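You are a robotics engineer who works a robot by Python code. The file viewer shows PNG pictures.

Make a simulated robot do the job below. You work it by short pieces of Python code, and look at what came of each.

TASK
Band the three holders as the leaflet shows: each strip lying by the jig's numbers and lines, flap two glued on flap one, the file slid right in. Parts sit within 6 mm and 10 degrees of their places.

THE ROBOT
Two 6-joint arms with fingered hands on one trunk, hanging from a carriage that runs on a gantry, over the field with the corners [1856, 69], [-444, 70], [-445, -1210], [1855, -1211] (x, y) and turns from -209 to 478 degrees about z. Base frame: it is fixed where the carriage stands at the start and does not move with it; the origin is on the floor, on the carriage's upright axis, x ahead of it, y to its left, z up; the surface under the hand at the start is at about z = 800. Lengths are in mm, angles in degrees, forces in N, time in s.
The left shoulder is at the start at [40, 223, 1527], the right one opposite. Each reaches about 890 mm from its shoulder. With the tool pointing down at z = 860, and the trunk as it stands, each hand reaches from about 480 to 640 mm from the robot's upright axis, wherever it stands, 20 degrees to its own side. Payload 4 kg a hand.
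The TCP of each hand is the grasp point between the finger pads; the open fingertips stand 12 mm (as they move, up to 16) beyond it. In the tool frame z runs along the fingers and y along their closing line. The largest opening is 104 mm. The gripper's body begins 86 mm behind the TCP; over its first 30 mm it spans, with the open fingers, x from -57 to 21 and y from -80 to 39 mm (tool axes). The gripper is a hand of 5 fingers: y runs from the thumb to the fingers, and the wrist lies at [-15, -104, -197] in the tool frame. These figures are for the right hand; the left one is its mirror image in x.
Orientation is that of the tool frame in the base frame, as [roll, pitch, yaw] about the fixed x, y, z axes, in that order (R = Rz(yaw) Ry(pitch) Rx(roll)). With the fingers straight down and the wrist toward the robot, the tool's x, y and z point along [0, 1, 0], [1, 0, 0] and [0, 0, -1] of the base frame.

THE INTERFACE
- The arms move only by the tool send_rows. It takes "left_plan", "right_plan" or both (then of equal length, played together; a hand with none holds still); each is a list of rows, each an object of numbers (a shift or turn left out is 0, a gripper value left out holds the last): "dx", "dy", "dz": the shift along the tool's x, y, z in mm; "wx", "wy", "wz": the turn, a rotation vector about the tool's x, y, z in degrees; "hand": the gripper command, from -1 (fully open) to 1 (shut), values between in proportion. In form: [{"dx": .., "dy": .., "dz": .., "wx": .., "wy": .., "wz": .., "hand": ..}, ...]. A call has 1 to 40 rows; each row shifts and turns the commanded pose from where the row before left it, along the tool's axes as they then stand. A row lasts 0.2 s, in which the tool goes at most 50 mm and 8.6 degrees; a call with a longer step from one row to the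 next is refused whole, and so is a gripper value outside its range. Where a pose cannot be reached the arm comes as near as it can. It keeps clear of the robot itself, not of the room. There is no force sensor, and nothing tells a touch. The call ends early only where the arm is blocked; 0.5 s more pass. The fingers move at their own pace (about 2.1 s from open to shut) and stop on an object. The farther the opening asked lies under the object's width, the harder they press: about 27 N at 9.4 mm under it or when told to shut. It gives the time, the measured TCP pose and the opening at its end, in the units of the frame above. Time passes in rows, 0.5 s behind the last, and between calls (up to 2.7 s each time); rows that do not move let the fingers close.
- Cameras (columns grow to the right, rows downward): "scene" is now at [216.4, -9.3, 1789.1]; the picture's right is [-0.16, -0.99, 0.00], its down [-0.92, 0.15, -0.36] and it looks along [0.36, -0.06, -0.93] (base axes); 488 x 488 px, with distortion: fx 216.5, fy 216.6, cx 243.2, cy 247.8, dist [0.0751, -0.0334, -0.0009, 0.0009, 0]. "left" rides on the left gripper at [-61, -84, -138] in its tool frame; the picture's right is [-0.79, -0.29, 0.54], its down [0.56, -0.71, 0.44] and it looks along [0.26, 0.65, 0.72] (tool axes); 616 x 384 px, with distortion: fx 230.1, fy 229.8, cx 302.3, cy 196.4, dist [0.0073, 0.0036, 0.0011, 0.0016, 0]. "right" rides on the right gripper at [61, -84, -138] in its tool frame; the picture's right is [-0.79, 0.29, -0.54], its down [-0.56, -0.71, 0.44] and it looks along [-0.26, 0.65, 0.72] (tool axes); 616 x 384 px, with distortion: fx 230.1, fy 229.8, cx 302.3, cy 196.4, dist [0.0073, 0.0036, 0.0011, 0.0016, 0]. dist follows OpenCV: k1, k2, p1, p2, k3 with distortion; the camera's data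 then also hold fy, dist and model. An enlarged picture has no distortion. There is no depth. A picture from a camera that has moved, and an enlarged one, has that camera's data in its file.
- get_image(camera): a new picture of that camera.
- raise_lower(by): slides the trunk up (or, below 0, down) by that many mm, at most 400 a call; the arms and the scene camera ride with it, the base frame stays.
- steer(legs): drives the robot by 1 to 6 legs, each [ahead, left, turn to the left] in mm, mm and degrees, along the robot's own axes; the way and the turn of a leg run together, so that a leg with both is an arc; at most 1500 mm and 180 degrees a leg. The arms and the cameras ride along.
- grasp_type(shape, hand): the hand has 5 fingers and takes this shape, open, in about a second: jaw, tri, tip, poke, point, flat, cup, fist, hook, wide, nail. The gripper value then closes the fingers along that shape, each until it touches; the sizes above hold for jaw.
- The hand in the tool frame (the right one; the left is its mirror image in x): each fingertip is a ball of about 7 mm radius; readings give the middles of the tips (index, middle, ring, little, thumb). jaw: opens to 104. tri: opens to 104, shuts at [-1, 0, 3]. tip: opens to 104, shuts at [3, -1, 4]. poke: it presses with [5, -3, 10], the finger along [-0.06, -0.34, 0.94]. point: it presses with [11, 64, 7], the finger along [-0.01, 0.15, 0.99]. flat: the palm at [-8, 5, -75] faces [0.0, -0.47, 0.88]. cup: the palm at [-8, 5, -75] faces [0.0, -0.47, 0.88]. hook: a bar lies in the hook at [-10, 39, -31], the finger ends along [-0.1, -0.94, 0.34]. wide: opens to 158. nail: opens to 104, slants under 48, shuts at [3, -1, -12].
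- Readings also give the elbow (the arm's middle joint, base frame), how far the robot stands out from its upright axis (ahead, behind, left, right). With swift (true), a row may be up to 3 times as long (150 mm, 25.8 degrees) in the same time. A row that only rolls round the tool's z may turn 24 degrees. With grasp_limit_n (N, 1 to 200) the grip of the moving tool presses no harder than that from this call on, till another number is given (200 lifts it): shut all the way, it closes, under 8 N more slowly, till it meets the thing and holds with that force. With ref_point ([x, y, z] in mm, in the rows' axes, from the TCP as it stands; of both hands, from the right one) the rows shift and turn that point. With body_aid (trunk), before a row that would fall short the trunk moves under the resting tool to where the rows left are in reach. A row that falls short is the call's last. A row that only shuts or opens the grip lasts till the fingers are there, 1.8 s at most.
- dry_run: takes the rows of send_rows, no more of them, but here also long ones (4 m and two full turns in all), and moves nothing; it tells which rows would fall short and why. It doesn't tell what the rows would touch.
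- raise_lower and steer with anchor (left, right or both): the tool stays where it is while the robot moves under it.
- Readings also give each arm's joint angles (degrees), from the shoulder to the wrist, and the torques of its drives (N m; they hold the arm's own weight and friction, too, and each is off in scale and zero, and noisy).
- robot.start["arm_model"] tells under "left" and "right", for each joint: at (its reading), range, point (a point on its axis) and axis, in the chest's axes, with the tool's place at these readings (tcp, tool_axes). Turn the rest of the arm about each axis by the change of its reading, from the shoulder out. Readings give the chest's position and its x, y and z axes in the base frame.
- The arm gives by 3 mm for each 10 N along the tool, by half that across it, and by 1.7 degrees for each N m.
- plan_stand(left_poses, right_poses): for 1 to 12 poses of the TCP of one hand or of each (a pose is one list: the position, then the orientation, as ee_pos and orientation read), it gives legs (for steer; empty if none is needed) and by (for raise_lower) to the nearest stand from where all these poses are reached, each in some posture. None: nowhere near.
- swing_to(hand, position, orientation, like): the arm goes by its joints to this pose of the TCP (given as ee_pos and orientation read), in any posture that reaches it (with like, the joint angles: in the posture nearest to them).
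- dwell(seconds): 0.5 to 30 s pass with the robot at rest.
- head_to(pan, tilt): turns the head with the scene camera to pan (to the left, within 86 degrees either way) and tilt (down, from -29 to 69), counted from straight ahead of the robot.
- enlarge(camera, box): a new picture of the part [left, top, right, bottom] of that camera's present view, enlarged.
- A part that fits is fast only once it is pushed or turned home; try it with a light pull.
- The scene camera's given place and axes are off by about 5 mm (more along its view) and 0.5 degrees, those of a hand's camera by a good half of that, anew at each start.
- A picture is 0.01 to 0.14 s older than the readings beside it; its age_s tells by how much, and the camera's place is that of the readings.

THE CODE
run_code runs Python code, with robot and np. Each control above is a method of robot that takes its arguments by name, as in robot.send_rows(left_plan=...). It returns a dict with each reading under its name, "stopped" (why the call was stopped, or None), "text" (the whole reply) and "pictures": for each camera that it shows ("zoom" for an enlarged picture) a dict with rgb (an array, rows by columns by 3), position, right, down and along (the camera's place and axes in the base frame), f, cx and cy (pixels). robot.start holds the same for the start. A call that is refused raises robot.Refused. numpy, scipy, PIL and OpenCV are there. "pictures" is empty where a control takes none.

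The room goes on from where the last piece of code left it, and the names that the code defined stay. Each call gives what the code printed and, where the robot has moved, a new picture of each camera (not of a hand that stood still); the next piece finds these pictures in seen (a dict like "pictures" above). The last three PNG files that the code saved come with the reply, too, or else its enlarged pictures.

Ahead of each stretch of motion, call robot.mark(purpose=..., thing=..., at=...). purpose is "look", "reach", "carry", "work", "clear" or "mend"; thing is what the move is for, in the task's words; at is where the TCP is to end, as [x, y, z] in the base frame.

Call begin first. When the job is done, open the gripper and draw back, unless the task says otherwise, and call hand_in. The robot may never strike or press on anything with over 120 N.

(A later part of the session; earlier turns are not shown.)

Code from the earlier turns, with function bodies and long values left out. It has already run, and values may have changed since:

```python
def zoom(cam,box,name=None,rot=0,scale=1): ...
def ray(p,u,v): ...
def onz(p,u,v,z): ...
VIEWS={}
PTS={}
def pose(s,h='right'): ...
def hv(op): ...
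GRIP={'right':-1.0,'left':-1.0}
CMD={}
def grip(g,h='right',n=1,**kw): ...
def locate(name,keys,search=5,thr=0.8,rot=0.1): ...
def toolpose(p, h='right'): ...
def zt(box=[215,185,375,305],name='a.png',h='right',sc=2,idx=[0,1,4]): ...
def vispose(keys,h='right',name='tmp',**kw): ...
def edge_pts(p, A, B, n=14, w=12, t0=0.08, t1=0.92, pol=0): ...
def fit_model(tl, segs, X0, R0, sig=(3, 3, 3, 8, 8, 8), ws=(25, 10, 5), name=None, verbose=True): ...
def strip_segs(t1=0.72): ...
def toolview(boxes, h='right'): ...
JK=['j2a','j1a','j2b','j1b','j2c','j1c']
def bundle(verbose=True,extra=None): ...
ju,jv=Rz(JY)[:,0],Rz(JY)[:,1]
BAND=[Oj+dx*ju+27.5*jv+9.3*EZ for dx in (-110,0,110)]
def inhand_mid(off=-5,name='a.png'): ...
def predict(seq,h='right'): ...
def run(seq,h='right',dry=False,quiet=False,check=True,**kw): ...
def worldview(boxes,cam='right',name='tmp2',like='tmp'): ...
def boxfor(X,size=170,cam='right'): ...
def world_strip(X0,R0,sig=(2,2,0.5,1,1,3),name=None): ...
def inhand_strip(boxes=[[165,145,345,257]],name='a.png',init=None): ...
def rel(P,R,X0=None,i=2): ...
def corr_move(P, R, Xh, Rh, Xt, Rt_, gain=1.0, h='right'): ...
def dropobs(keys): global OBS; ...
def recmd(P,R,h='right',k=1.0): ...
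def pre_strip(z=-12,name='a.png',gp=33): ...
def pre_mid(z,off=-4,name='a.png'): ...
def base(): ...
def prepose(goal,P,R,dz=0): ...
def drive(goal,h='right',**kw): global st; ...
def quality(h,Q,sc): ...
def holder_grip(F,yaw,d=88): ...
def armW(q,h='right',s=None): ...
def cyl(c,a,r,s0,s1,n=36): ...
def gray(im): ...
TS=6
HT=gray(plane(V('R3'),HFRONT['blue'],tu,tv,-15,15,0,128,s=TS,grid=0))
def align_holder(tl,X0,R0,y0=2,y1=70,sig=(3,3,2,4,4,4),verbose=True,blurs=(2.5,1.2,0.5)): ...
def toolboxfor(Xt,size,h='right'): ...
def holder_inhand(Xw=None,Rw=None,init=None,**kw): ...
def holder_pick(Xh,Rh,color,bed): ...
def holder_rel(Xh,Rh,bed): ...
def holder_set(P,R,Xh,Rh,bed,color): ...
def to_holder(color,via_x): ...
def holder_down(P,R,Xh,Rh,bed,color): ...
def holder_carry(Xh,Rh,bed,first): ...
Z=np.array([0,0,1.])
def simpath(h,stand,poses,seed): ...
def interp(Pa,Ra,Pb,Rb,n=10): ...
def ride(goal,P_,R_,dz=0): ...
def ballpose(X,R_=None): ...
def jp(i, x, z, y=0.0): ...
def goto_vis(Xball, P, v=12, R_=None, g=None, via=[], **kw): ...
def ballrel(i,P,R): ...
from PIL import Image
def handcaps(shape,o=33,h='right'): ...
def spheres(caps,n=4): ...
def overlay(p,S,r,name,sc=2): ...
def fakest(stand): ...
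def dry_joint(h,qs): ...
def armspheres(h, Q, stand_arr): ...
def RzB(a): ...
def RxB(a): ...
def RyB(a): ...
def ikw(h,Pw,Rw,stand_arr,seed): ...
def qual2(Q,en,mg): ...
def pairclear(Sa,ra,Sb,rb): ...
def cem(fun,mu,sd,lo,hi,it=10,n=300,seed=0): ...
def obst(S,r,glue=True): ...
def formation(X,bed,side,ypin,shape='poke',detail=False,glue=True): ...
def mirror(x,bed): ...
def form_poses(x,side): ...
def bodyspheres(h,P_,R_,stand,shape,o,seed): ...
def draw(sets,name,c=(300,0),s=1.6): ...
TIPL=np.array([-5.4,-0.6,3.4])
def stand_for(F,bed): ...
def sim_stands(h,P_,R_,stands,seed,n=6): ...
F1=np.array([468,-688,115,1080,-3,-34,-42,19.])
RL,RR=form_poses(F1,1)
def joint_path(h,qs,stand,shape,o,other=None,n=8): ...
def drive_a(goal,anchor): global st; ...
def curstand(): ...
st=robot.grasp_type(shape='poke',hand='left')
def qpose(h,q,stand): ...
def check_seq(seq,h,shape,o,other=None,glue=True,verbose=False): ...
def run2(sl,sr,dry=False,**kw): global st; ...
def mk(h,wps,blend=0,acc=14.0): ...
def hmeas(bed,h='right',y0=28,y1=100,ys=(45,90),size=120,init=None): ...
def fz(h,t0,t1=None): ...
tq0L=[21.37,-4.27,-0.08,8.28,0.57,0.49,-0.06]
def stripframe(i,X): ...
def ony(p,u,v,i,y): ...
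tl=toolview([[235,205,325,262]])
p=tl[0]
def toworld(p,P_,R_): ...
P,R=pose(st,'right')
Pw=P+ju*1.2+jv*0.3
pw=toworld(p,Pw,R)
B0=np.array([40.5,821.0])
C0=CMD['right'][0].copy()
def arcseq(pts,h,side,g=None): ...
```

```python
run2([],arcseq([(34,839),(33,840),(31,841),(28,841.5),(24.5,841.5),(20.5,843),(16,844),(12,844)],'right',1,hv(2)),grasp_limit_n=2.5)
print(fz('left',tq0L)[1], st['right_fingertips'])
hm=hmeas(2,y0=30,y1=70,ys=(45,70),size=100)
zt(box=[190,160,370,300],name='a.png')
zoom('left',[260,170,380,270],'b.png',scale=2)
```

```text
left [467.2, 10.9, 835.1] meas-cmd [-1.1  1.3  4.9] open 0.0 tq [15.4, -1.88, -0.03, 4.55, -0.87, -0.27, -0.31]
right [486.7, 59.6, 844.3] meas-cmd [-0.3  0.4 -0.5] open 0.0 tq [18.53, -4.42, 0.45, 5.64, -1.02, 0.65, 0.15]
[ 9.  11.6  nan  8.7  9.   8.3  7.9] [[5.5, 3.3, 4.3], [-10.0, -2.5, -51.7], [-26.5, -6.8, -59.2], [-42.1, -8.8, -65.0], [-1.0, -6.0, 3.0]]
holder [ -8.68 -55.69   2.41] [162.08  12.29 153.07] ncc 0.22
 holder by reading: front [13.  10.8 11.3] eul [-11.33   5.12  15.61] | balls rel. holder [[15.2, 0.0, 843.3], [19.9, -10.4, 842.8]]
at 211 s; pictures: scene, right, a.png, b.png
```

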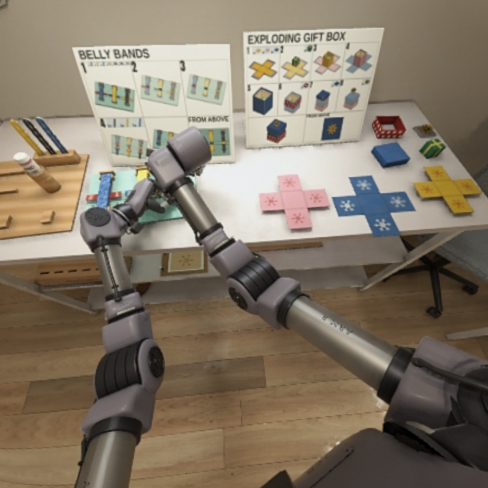

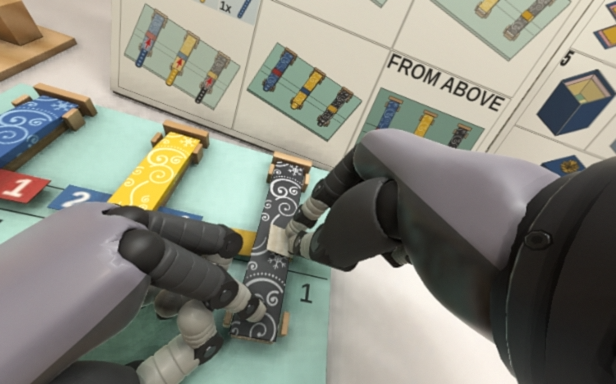

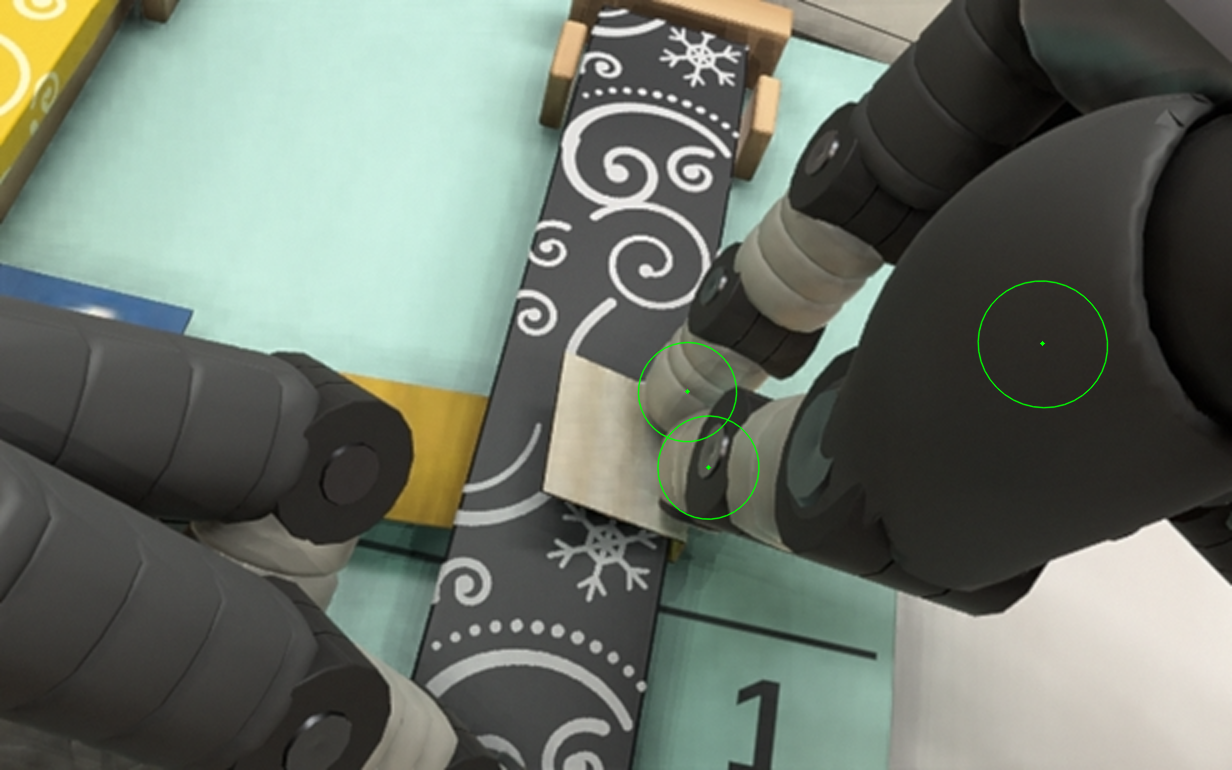

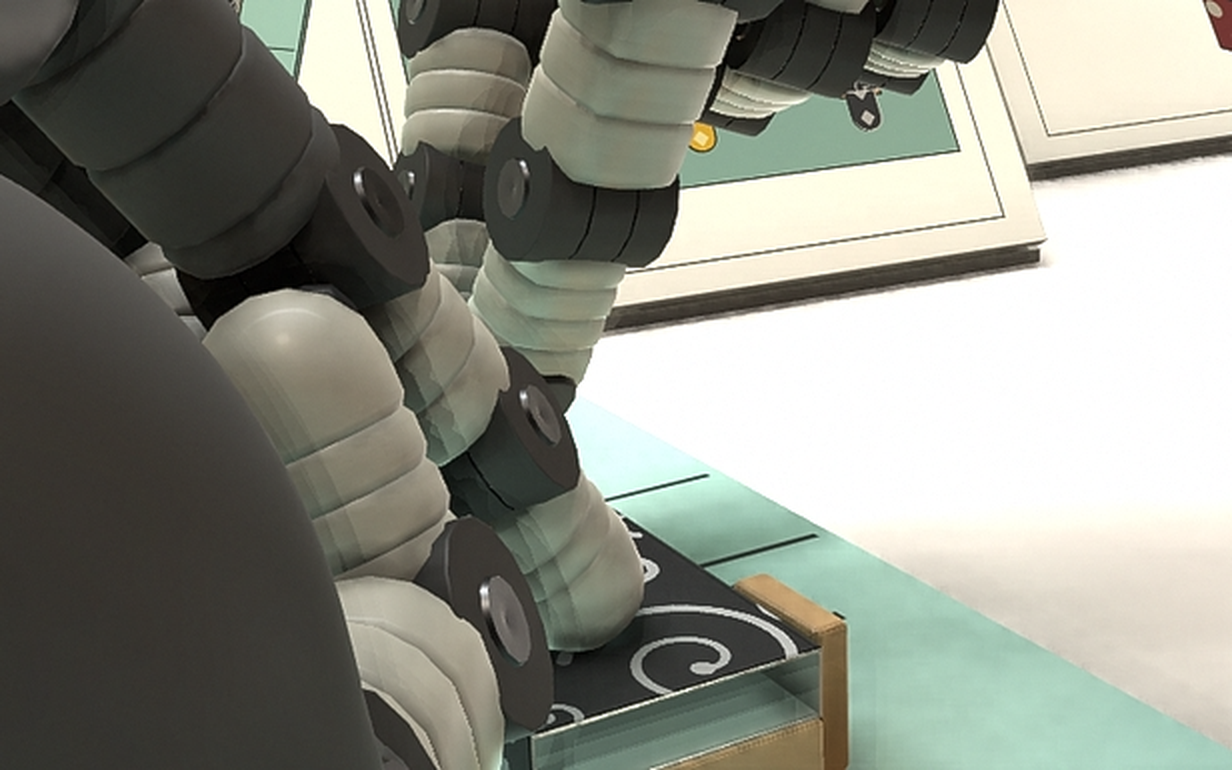

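```python
tqR0=st['right_joint torques']
run2([],arcseq([(9.5,841.5),(8,838.5),(7.5,836.5),(7.5,835)],'right',1))
print(fz('left',tq0L)[1],fz('right',tqR0)[1])
zt(box=[190,160,370,300],name='a.png')
run2([],arcseq([(8,839),(10,847),(14,858)],'right',1))
zt(box=[190,170,370,310],name='b.png')
zoom('left',[260,170,380,270],'c.png',scale=2)
```

```text
left [467.1, 11.2, 835.2] meas-cmd [-1.2  1.6  5. ] open 0.0 tq [15.75, -2.54, 0.03, 4.27, -0.74, -0.27, -0.32]
right [484.7, 61.5, 843.3] meas-cmd [2.2 2.7 7.5] open 0.0 tq [13.12, -4.25, 0.17, 1.02, 0.07, 0.25, 0.12]
[8.4 8.4 nan 9.4 8.2 8.3 8.2] [ 7.7  2.9  nan 11.5 18.8  3.2  nan]
left [467.1, 10.8, 835.1] meas-cmd [-1.2  1.2  4.9] open 0.0 tq [15.84, -2.1, 0.02, 4.23, -0.85, -0.23, -0.33]
right [489.5, 59.7, 858.8] meas-cmd [ 0.5  0.3 -0. ] open 0.0 tq [18.65, -4.1, 0.48, 5.74, -1.02, 0.54, 0.13]
at 213 s; pictures: scene, right, a.png, b.png, c.png
```

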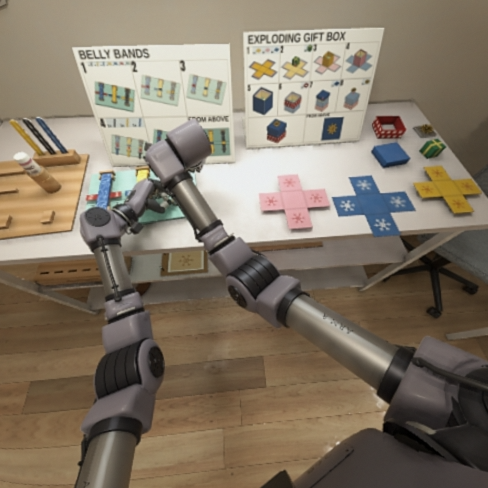

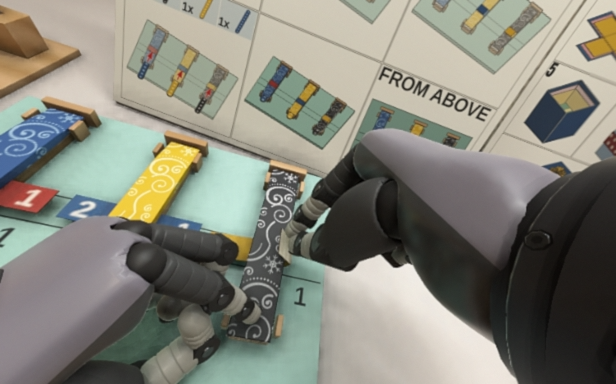

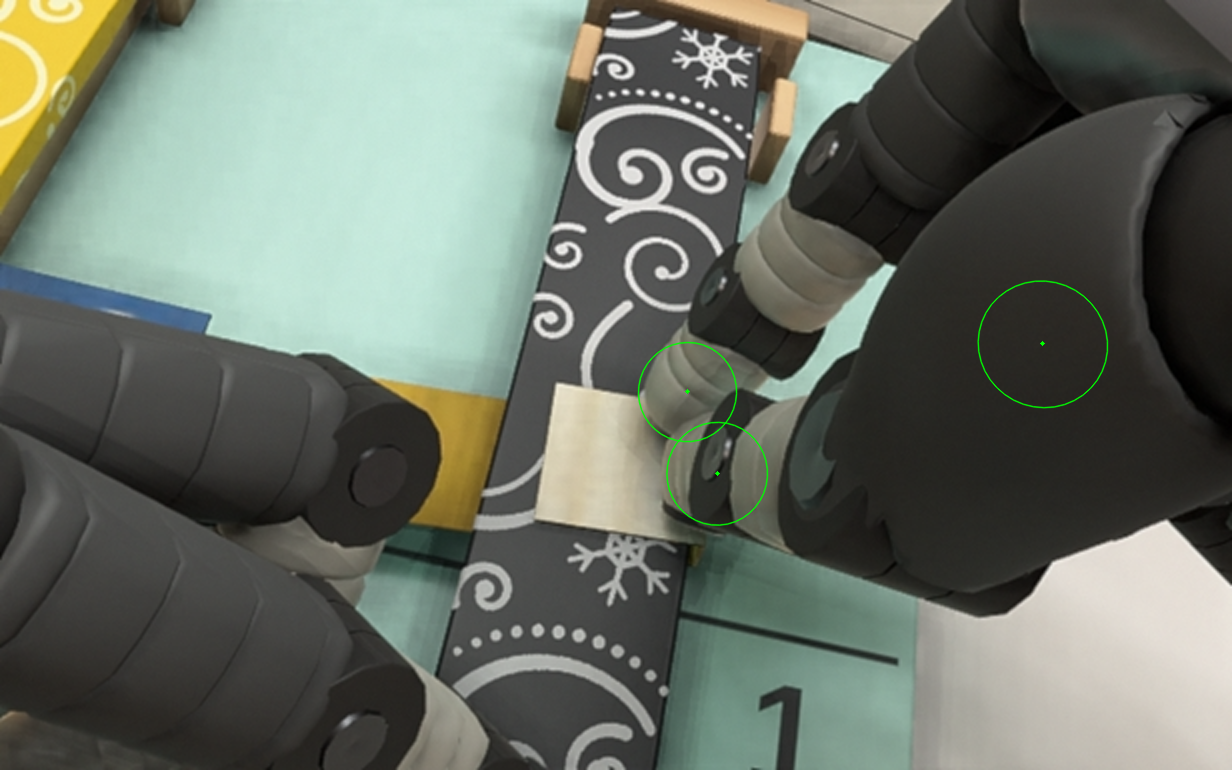

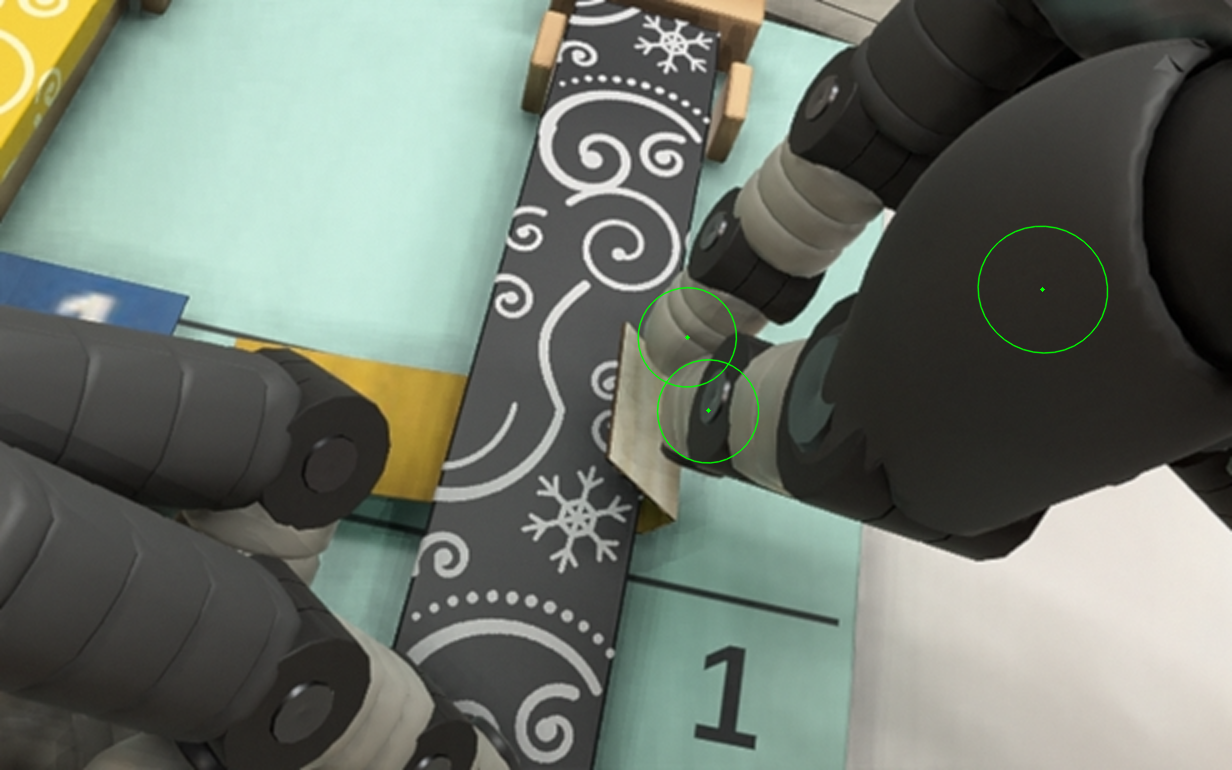

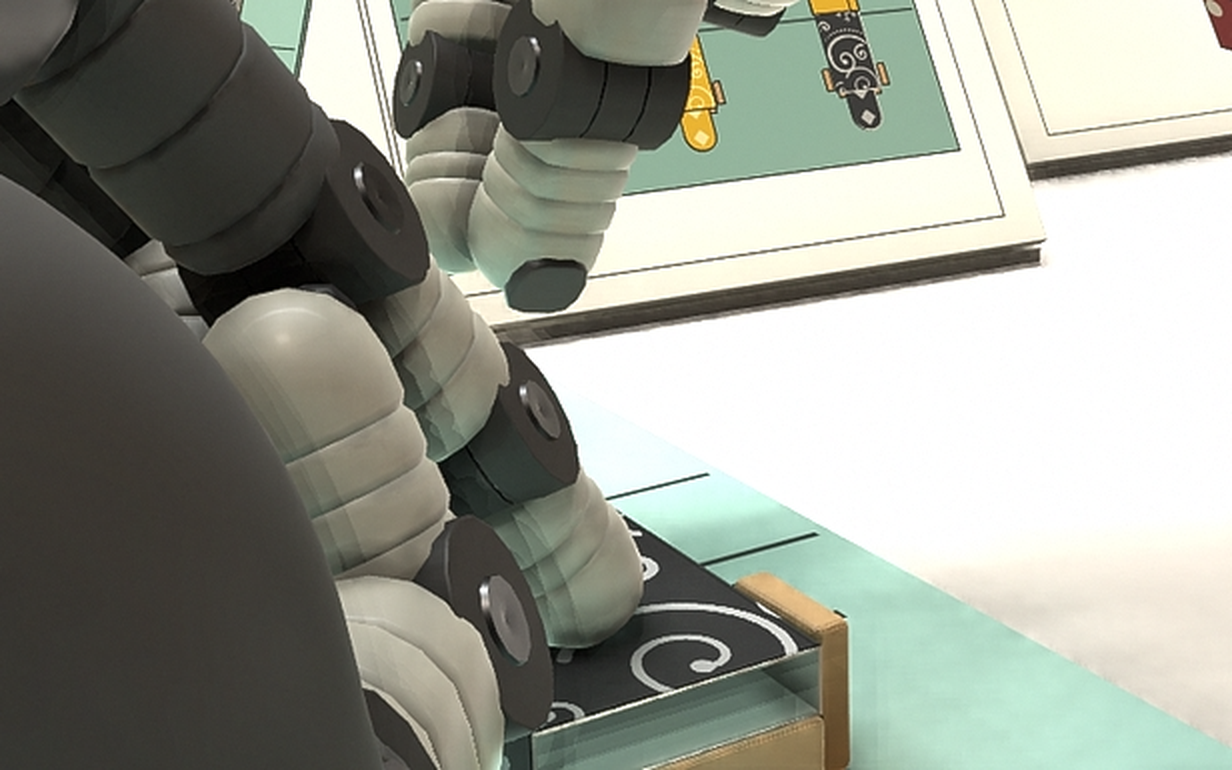

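```python
P,R=vispose(JK); print(ballrel(2,P,R))
tl=toolview([[250,205,340,290]]); p=tl[0]; pw=toworld(p,P,R)
Image.fromarray(np.array(p['rgb'])).resize((p['rgb'].shape[1]*2,p['rgb'].shape[0]*2),Image.BICUBIC).save('a.png')
print(p['rgb'].shape)
```

```text
vis [489.2   60.96 858.01] [-177.93  -18.57  174.1 ] n 1 rms 0.00 read [489.99  60.2  857.96] vis-cmd [ 0.22  1.59 -0.8 ]
[[ 12.67   8.08 855.58]
 [ 17.35  -2.09 855.08]]
(385, 616, 3)
at 213 s; pictures: a.png
```

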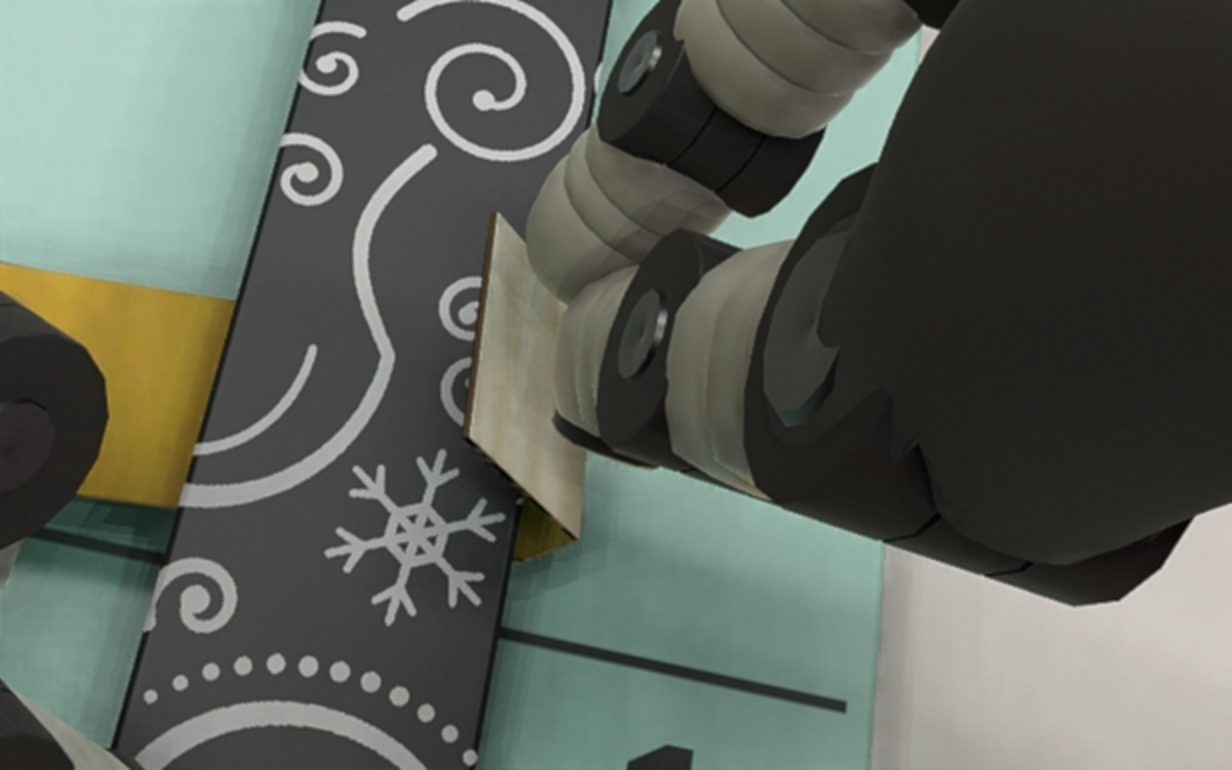

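```python
for nm,(u,v),ys in (('end near',(466,438),(-8.5,-9.5,-10.5)),('end far',(497,213),(12.5,11.5,10.5)),('B near',(578,538),(-8.5,-9.5,-10.5)),('A near',(520,560),(-8.5,-9.5,-10.5))):
    print(nm,[ony(pw,u/2,v/2,2,y).round(1).tolist() for y in ys])
print('left wing near',[stripframe(2,onz(pw,u/2,v/2,822.4)).round(1).tolist() for u,v in ((178,508),(80,497),(235,300),(5,263))])
print('holder top edges',[stripframe(2,onz(pw,u/2,v/2,830.2)).round(1).tolist() for u,v in ((182,508),(238,300),(512,560),(600,60))])
```

```text
end near [[6.0, -8.5, 846.1], [5.8, -9.5, 848.5], [5.5, -10.5, 850.9]]
end far [[4.7, 12.5, 847.2], [4.5, 11.5, 849.0], [4.3, 10.5, 850.9]]
B near [[19.7, -8.5, 829.2], [19.2, -9.5, 831.9], [18.8, -10.5, 834.5]]
A near [[15.9, -8.5, 820.5], [15.6, -9.5, 823.2], [15.2, -10.5, 826.0]]
left wing near [[-16.3, -11.3, 822.4], [-25.1, -12.2, 822.4], [-16.5, 9.9, 822.4], [-38.4, 8.3, 822.4]]
holder top edges [[-15.8, -14.0, 830.2], [-16.0, 6.4, 830.2], [13.9, -12.2, 830.2], [13.7, 42.4, 830.2]]
at 213 s; pictures: none, as the robot has not moved
```

```python
def flapmeas(bed,side,h='right',box=None,name='a.png',sc=2):
    global pw
    tl=toolview([box],h); p=tl[0]; pw=toworld(p,P,R)
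    Image.fromarray(np.array(p['rgb'])).resize((p['rgb'].shape[1]*sc,p['rgb'].shape[0]*sc),Image.BICUBIC).save(name)
run2([],arcseq([(21,853),(25,847),(25,842),(22.5,839.3),(20,837),(19,836.5)],'right',1))
print(fz('left',tq0L)[1],fz('right',tqR0)[1])
zt(box=[190,160,370,300],name='a.png')
run2([],arcseq([(17,838),(14,838.3),(11,838),(8,837),(6,836.3),(6,836.3),(6,836.3),(6,836.3),(6,836.3),(6,836.3),(6,836.3),(6,836.3)],'right',1))
print(fz('left',tq0L)[1],fz('right',tqR0)[1])
zt(box=[190,160,370,300],name='b.png')
run2([],arcseq([(8,842),(13,850),(20,858)],'right',1))
P,R=vispose(JK); print(ballrel(2,P,R))
flapmeas(2,1,box=[240,205,330,290],name='c.png')
```

```text
left [467.2, 11.3, 835.3] meas-cmd [-1.1  1.7  5.1] open 0.0 tq [15.59, -2.62, -0.12, 3.78, -0.77, -0.5, -0.34]
right [496.2, 62.1, 838.7] meas-cmd [2.2 2.3 1.4] open 0.0 tq [17.66, -5.41, 0.11, 4.69, -0.37, 0.68, 0.22]
[ 8.7  8.   nan 10.5  8.4 10.8  8.9] [  1.2 -18.6   nan   2.4  11.6  -0.2   nan]
left [470.9, 10.6, 836.1] meas-cmd [2.6 1.  5.9] open 0.0 tq [14.35, -3.99, -0.02, 2.65, -0.69, -0.85, -0.38]
right [493.7, 62.8, 838.1] meas-cmd [12.7  4.2  1. ] open 0.0 tq [18.36, -15.83, 0.11, 3.74, 2.9, 2.18, 0.65]
[10.6  1.3  nan 13.3  7.8 14.5  9.2] [   0.2 -212.3    nan    4.7   64.6  -12.6    nan]
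left [468.1, 11.5, 835.7] meas-cmd [-0.2  1.9  5.5] open 0.0 tq [14.73, -1.56, -0.12, 3.63, -1.11, -0.58, -0.36]
right [496.4, 60.1, 857.4] meas-cmd [ 1.4  0.2 -1.4] open 0.0 tq [19.5, -2.83, 0.2, 5.31, -0.98, 0.57, 0.15]
vis [498.78  60.42 857.91] [-178.16  -18.78  174.25] n 1 rms 0.00 read [494.93  60.06 857.31] vis-cmd [ 3.83  0.48 -0.9 ]
[[ 21.59   6.65 856.12]
 [ 26.24  -4.43 855.03]]
at 218 s; pictures: scene, right, a.png, b.png, c.png
```

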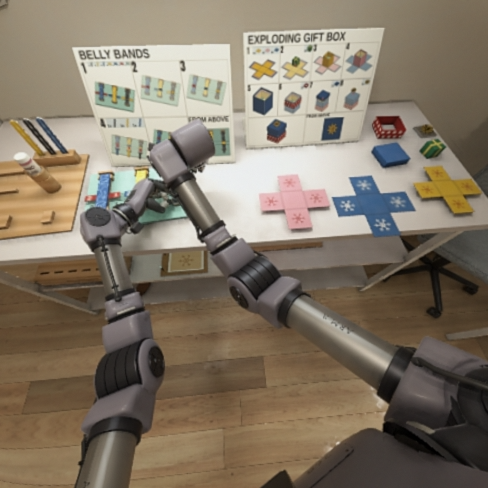

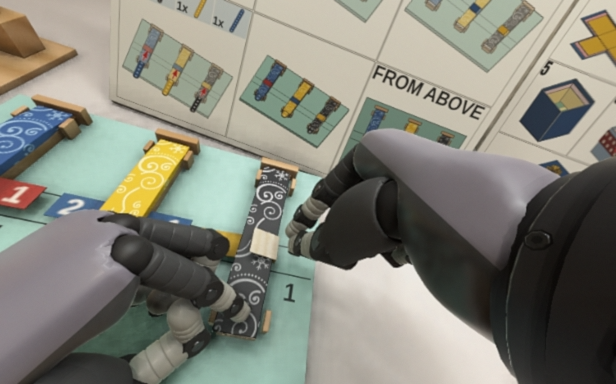

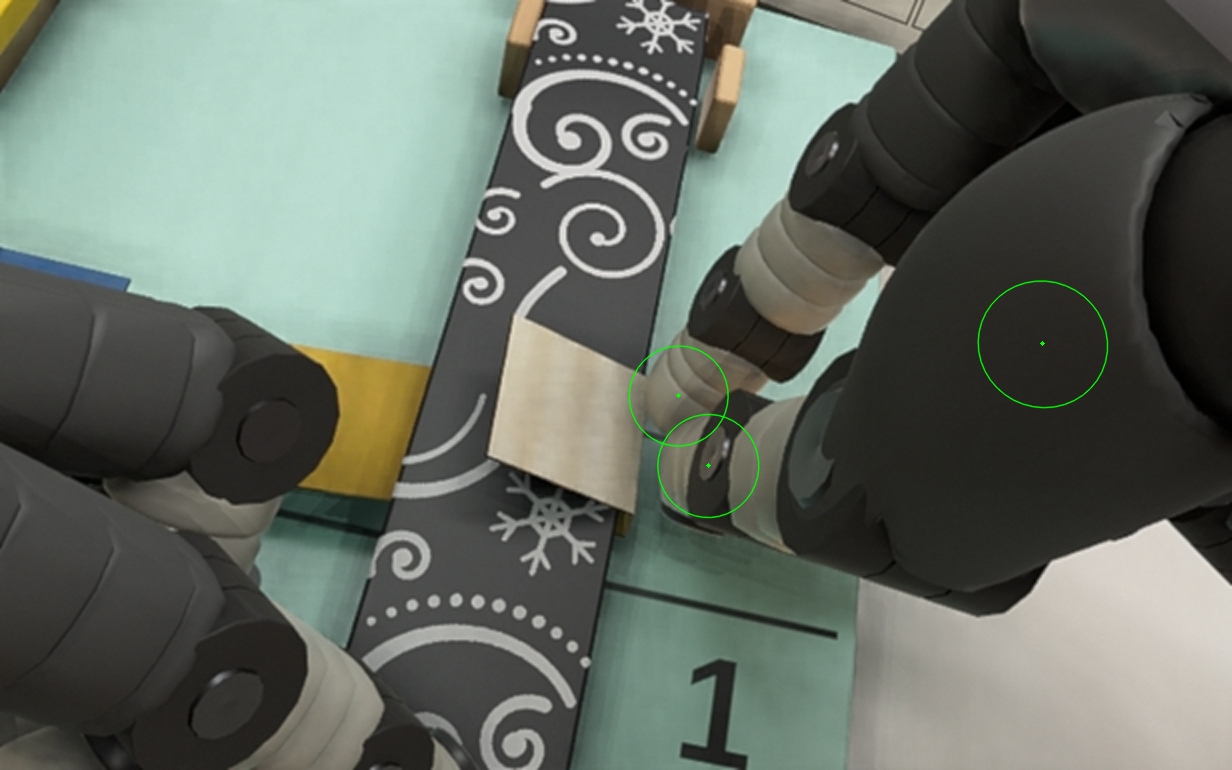

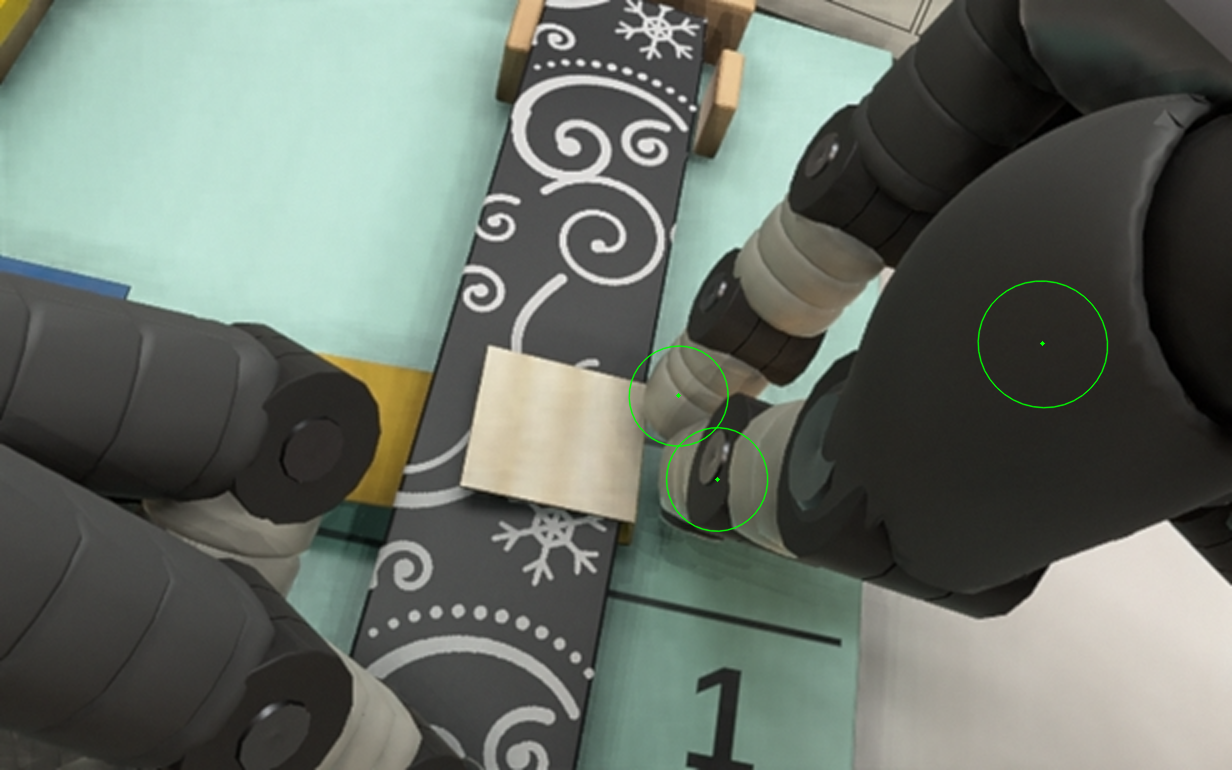

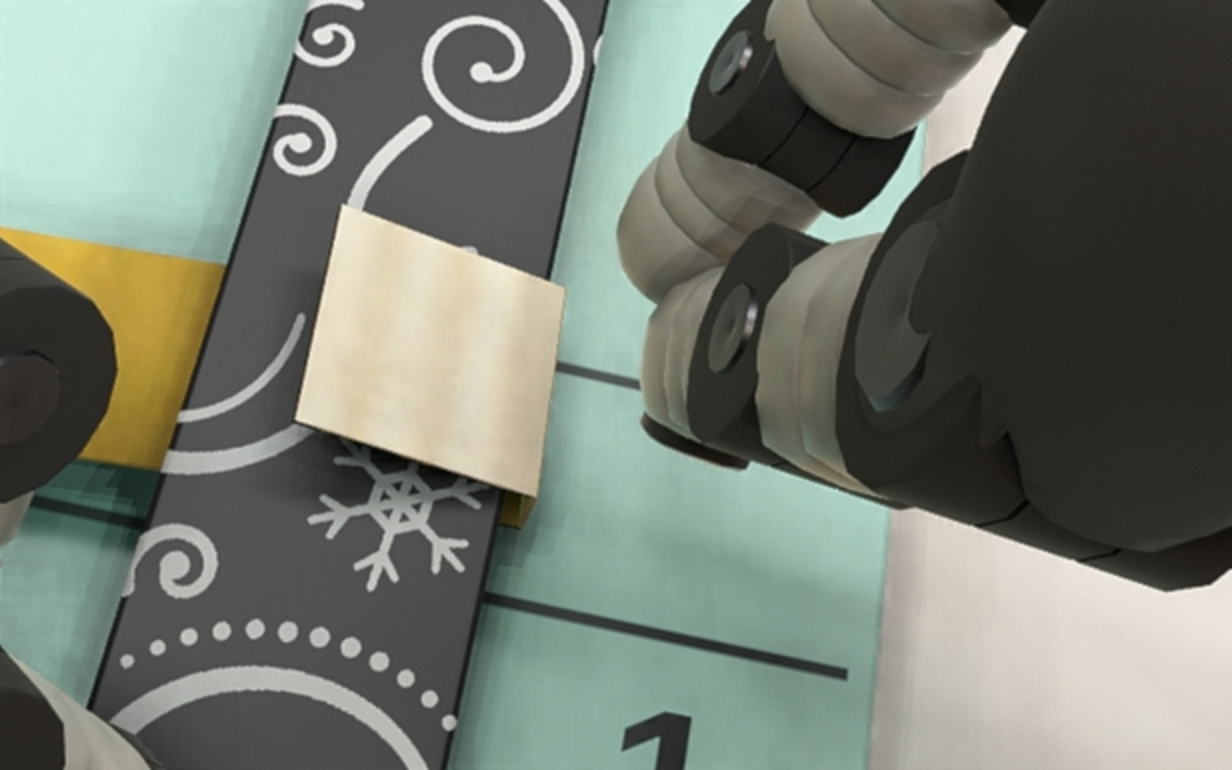

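```python
for nm,(u,v),ys in (('end near',(297,420),(-8.5,-9.5,-10.5)),('end far',(343,205),(12.5,11.5,10.5)),('B near',(537,497),(-8.5,-9.5,-10.5)),('B far',(566,288),(12.5,11.5,10.5)),('A near',(522,528),(-8.5,-9.5,-10.5))):
    print(nm,[ony(pw,u/2,v/2,2,y).round(1).tolist() for y in ys])
print('left wing near',[stripframe(2,onz(pw,u/2,v/2,822.4)).round(1).tolist() for u,v in ((160,470),(75,459),(225,265),(5,228))])
print('holder top edges',[stripframe(2,onz(pw,u/2,v/2,830.2)).round(1).tolist() for u,v in ((165,470),(228,265),(492,530),(596,50))])
print(list(PTS.keys())); print(len(VIEWS), list(VIEWS.keys())[-12:])
zoom('scene',[70,150,220,240],'a.png',scale=2)
```

```text
end near [[-6.3, -8.5, 833.8], [-6.2, -9.5, 836.3], [-6.1, -10.5, 838.8]]
end far [[-7.6, 12.5, 835.0], [-7.5, 11.5, 836.9], [-7.4, 10.5, 838.9]]
B near [[16.5, -8.5, 828.5], [16.2, -9.5, 831.0], [16.0, -10.5, 833.6]]
B far [[15.1, 12.5, 829.0], [15.0, 11.5, 831.0], [14.8, 10.5, 832.9]]
A near [[16.5, -8.5, 820.0], [16.2, -9.5, 822.7], [16.0, -10.5, 825.4]]
left wing near [[-17.3, -11.4, 822.4], [-24.8, -12.1, 822.4], [-17.4, 9.8, 822.4], [-38.2, 8.4, 822.4]]
holder top edges [[-16.2, -14.1, 830.2], [-16.4, 6.2, 830.2], [12.9, -13.1, 830.2], [13.0, 39.4, 830.2]]
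['b1', 'b2', 'hy_s', 'hy_c', 'hy_t', 'hb_s', 'hb_c', 'hb_t', 'hk_s', 'hk_c', 'o2a', 'o1a', 'o2b', 'o1b', 'o2c', 'o1c', 'j2a', 'j1a', 'j2b', 'j1b', 'j2c', 'j1c']
21 ['R4', 'tmp', 'R5', 'R6', 'R7', 'S7', 'tmp2', 'tmp3', 'R9', 'tmp4', 'R12', 'R13']
at 218 s; pictures: a.png
```

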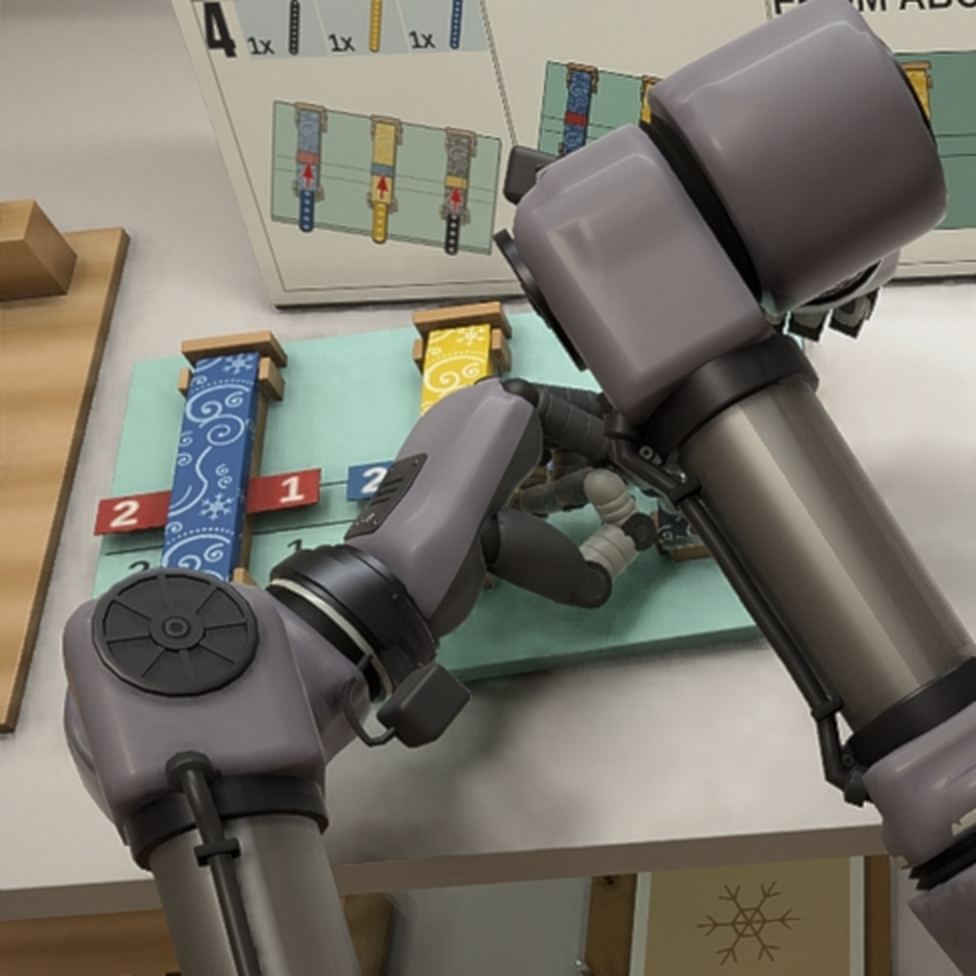

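```python
robot.mark(purpose='clear',thing='black holder',at=[float(v) for v in (CMD['left'][0]+Z*27).round()])
run(mk('left',[dict(p=CMD['left'][0]+Z*27,v=12)]),'left',check=False,quiet=True)
S1=stand_for(F1,1)
robot.mark(purpose='reach',thing='flap one of the blue strip',at=[float(v) for v in ballpose(jp(1,41,842,1.5),RR).round()])
drive(tuple(S1[:3]))
print(curstand(),CMD['right'][0],CMD['left'][0])
tR=ballpose(jp(1,39,842,1.5),RR); tL=jp(1,-2,850,-47)-RL@TIPL
run2(mk('left',[dict(p=tL,R=RL,v=8)]),mk('right',[dict(p=tR,R=RR,v=10,g=hv(33))]),grasp_limit_n=1.5)
P,R=vispose(JK); print(ballrel(1,P,R))
hm=hmeas(1,y0=30,y1=70,ys=(45,70),size=100)
flapmeas(1,1,box=[150,150,390,330],name='a.png')
```

```text
base [ 578.3 -676.7  115.3] None
[ 577.8 -675.7  115.3 1081.1] [382.   48.8 857.5] [353.   -0.4 856.1]
left [358.7, -0.1, 850.0] meas-cmd [0.9 0.3 0.6] open 0.0 tq [21.42, -4.26, -0.01, 7.89, 0.51, 0.55, -0.03]
right [406.2, 50.1, 845.8] meas-cmd [ 1.3 -0.5  1.6] open 31.0 tq [19.06, -2.64, 0.28, 5.45, -0.93, 0.58, 0.14]
vis [408.11  51.52 844.75] [-177.97  -18.89  173.95] n 2 rms 0.04 read [405.19  51.52 844.47] vis-cmd [3.23 0.95 0.51]
[[ 42.52  26.69 842.8 ]
 [ 41.51 -21.94 842.25]]
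holder [ 25.51 -72.39  29.44] [179.17  17.73 168.38] ncc 0.93
 holder by reading: front [-1.5 -0.3 -1.4] eul [1.11 0.96 0.41] | balls rel. holder [[42.5, 25.7, 844.1], [41.6, -22.9, 843.5]]
at 222 s; pictures: scene, right, left, a.png
```

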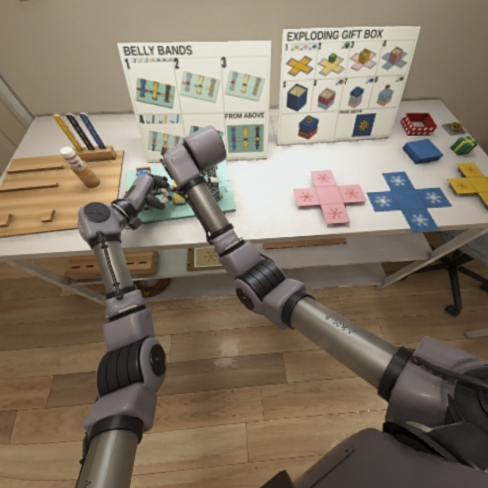

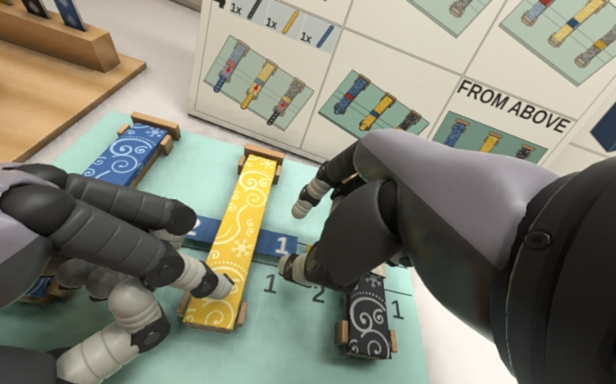

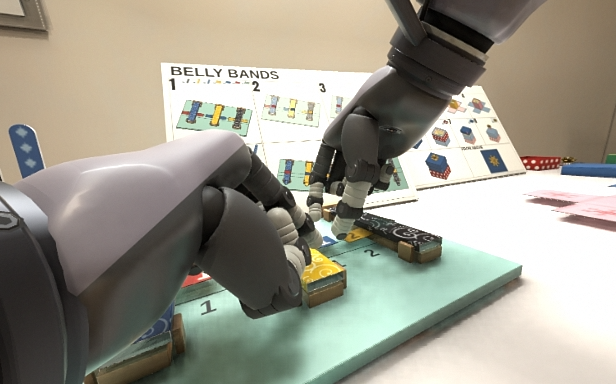

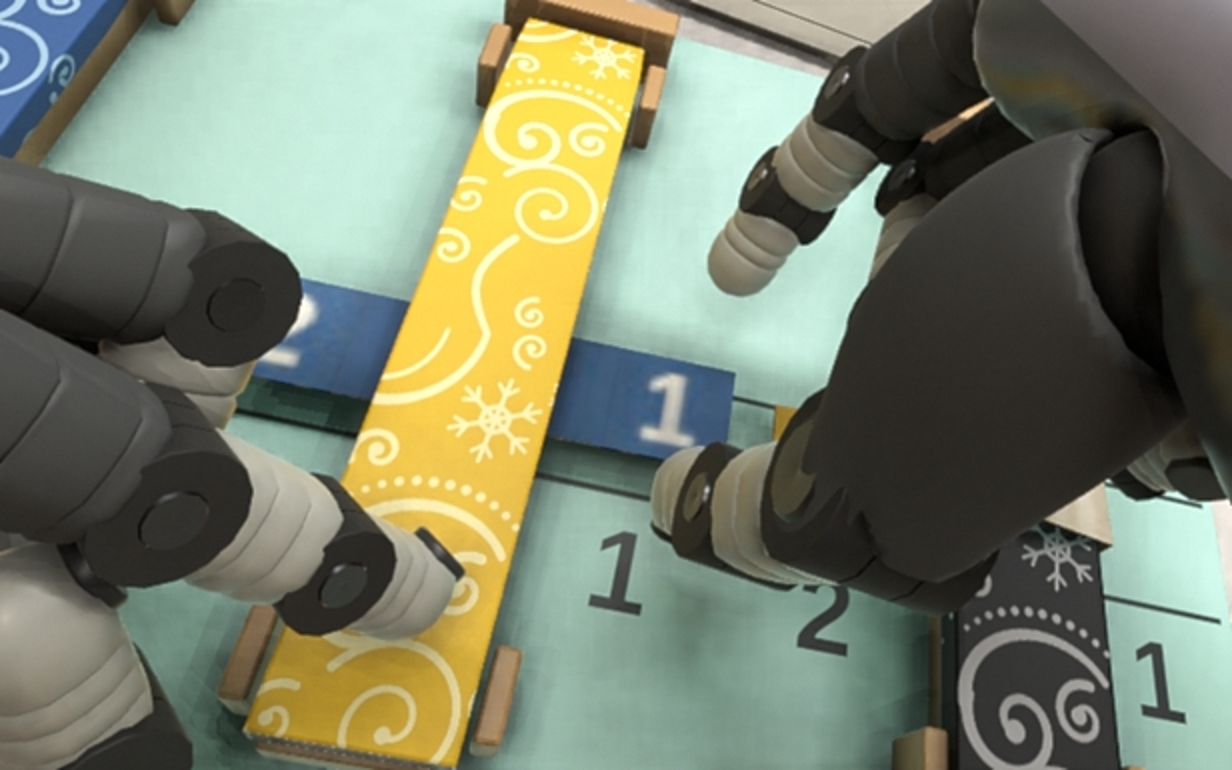

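```python
print([stripframe(1,onz(pw,u/2,v/2,822.6)).round(1).tolist() for u,v in ((734,372),(572,338),(660,458),(548,440),(410,300),(370,396))])
tq0L=list(st['left_joint torques'])
bm=ballrel(1,P,R).mean(0); bm[2]=(bm[2]+hm[2][:,2].mean())/2; print(bm)
tR=CMD['right'][0]+ju*(41-bm[0])+jv*(1.5-bm[1])+Z*(820.4-bm[2])
pin=jp(1,-3,831,-47)-RL@TIPL; print(pin)
robot.mark(purpose='work',thing='flap one of the blue strip',at=[float(v) for v in tR.round()])
run2(mk('left',[dict(p=pin+Z*8,v=8),dict(p=pin,v=3)]),mk('right',[dict(p=tR+Z*5,v=10),dict(p=tR,v=3)]))
print(fz('left',tq0L)[1])
hm=hmeas(1,y0=30,y1=70,ys=(45,70),size=100)
zt(box=[190,160,370,300],name='a.png')
zoom('left',[280,190,380,270],'b.png',scale=2)
```

```text
[[48.9, 12.7, 822.6], [15.5, 11.9, 822.6], [37.3, -8.4, 822.6], [16.1, -9.7, 822.6], [-16.6, 11.9, 822.6], [-17.0, -8.8, 822.6]]
[ 42.02   2.38 843.18]
[356.83  -0.53 830.43]
left [356.4, 0.1, 833.5] meas-cmd [-0.4  0.6  3.1] open 0.0 tq [19.07, -3.24, 0.09, 6.18, -0.14, 0.31, -0.21]
right [405.3, 51.0, 824.1] meas-cmd [1.4 1.4 2.6] open 31.5 tq [16.82, -2.76, 0.04, 3.72, -0.67, 0.36, 0.09]
[3.5 5.  nan 4.  4.1 2.7 5.8]
holder [ 31.89 -73.78   8.62] [179.41  18.35 168.37] ncc 0.98
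 holder by reading: front [-1.7 -0.1 -1.2] eul [1.26 0.36 0.43] | balls rel. holder [[41.9, 26.6, 822.0], [40.9, -22.1, 822.2]]
at 224 s; pictures: scene, right, left, a.png, b.png
```

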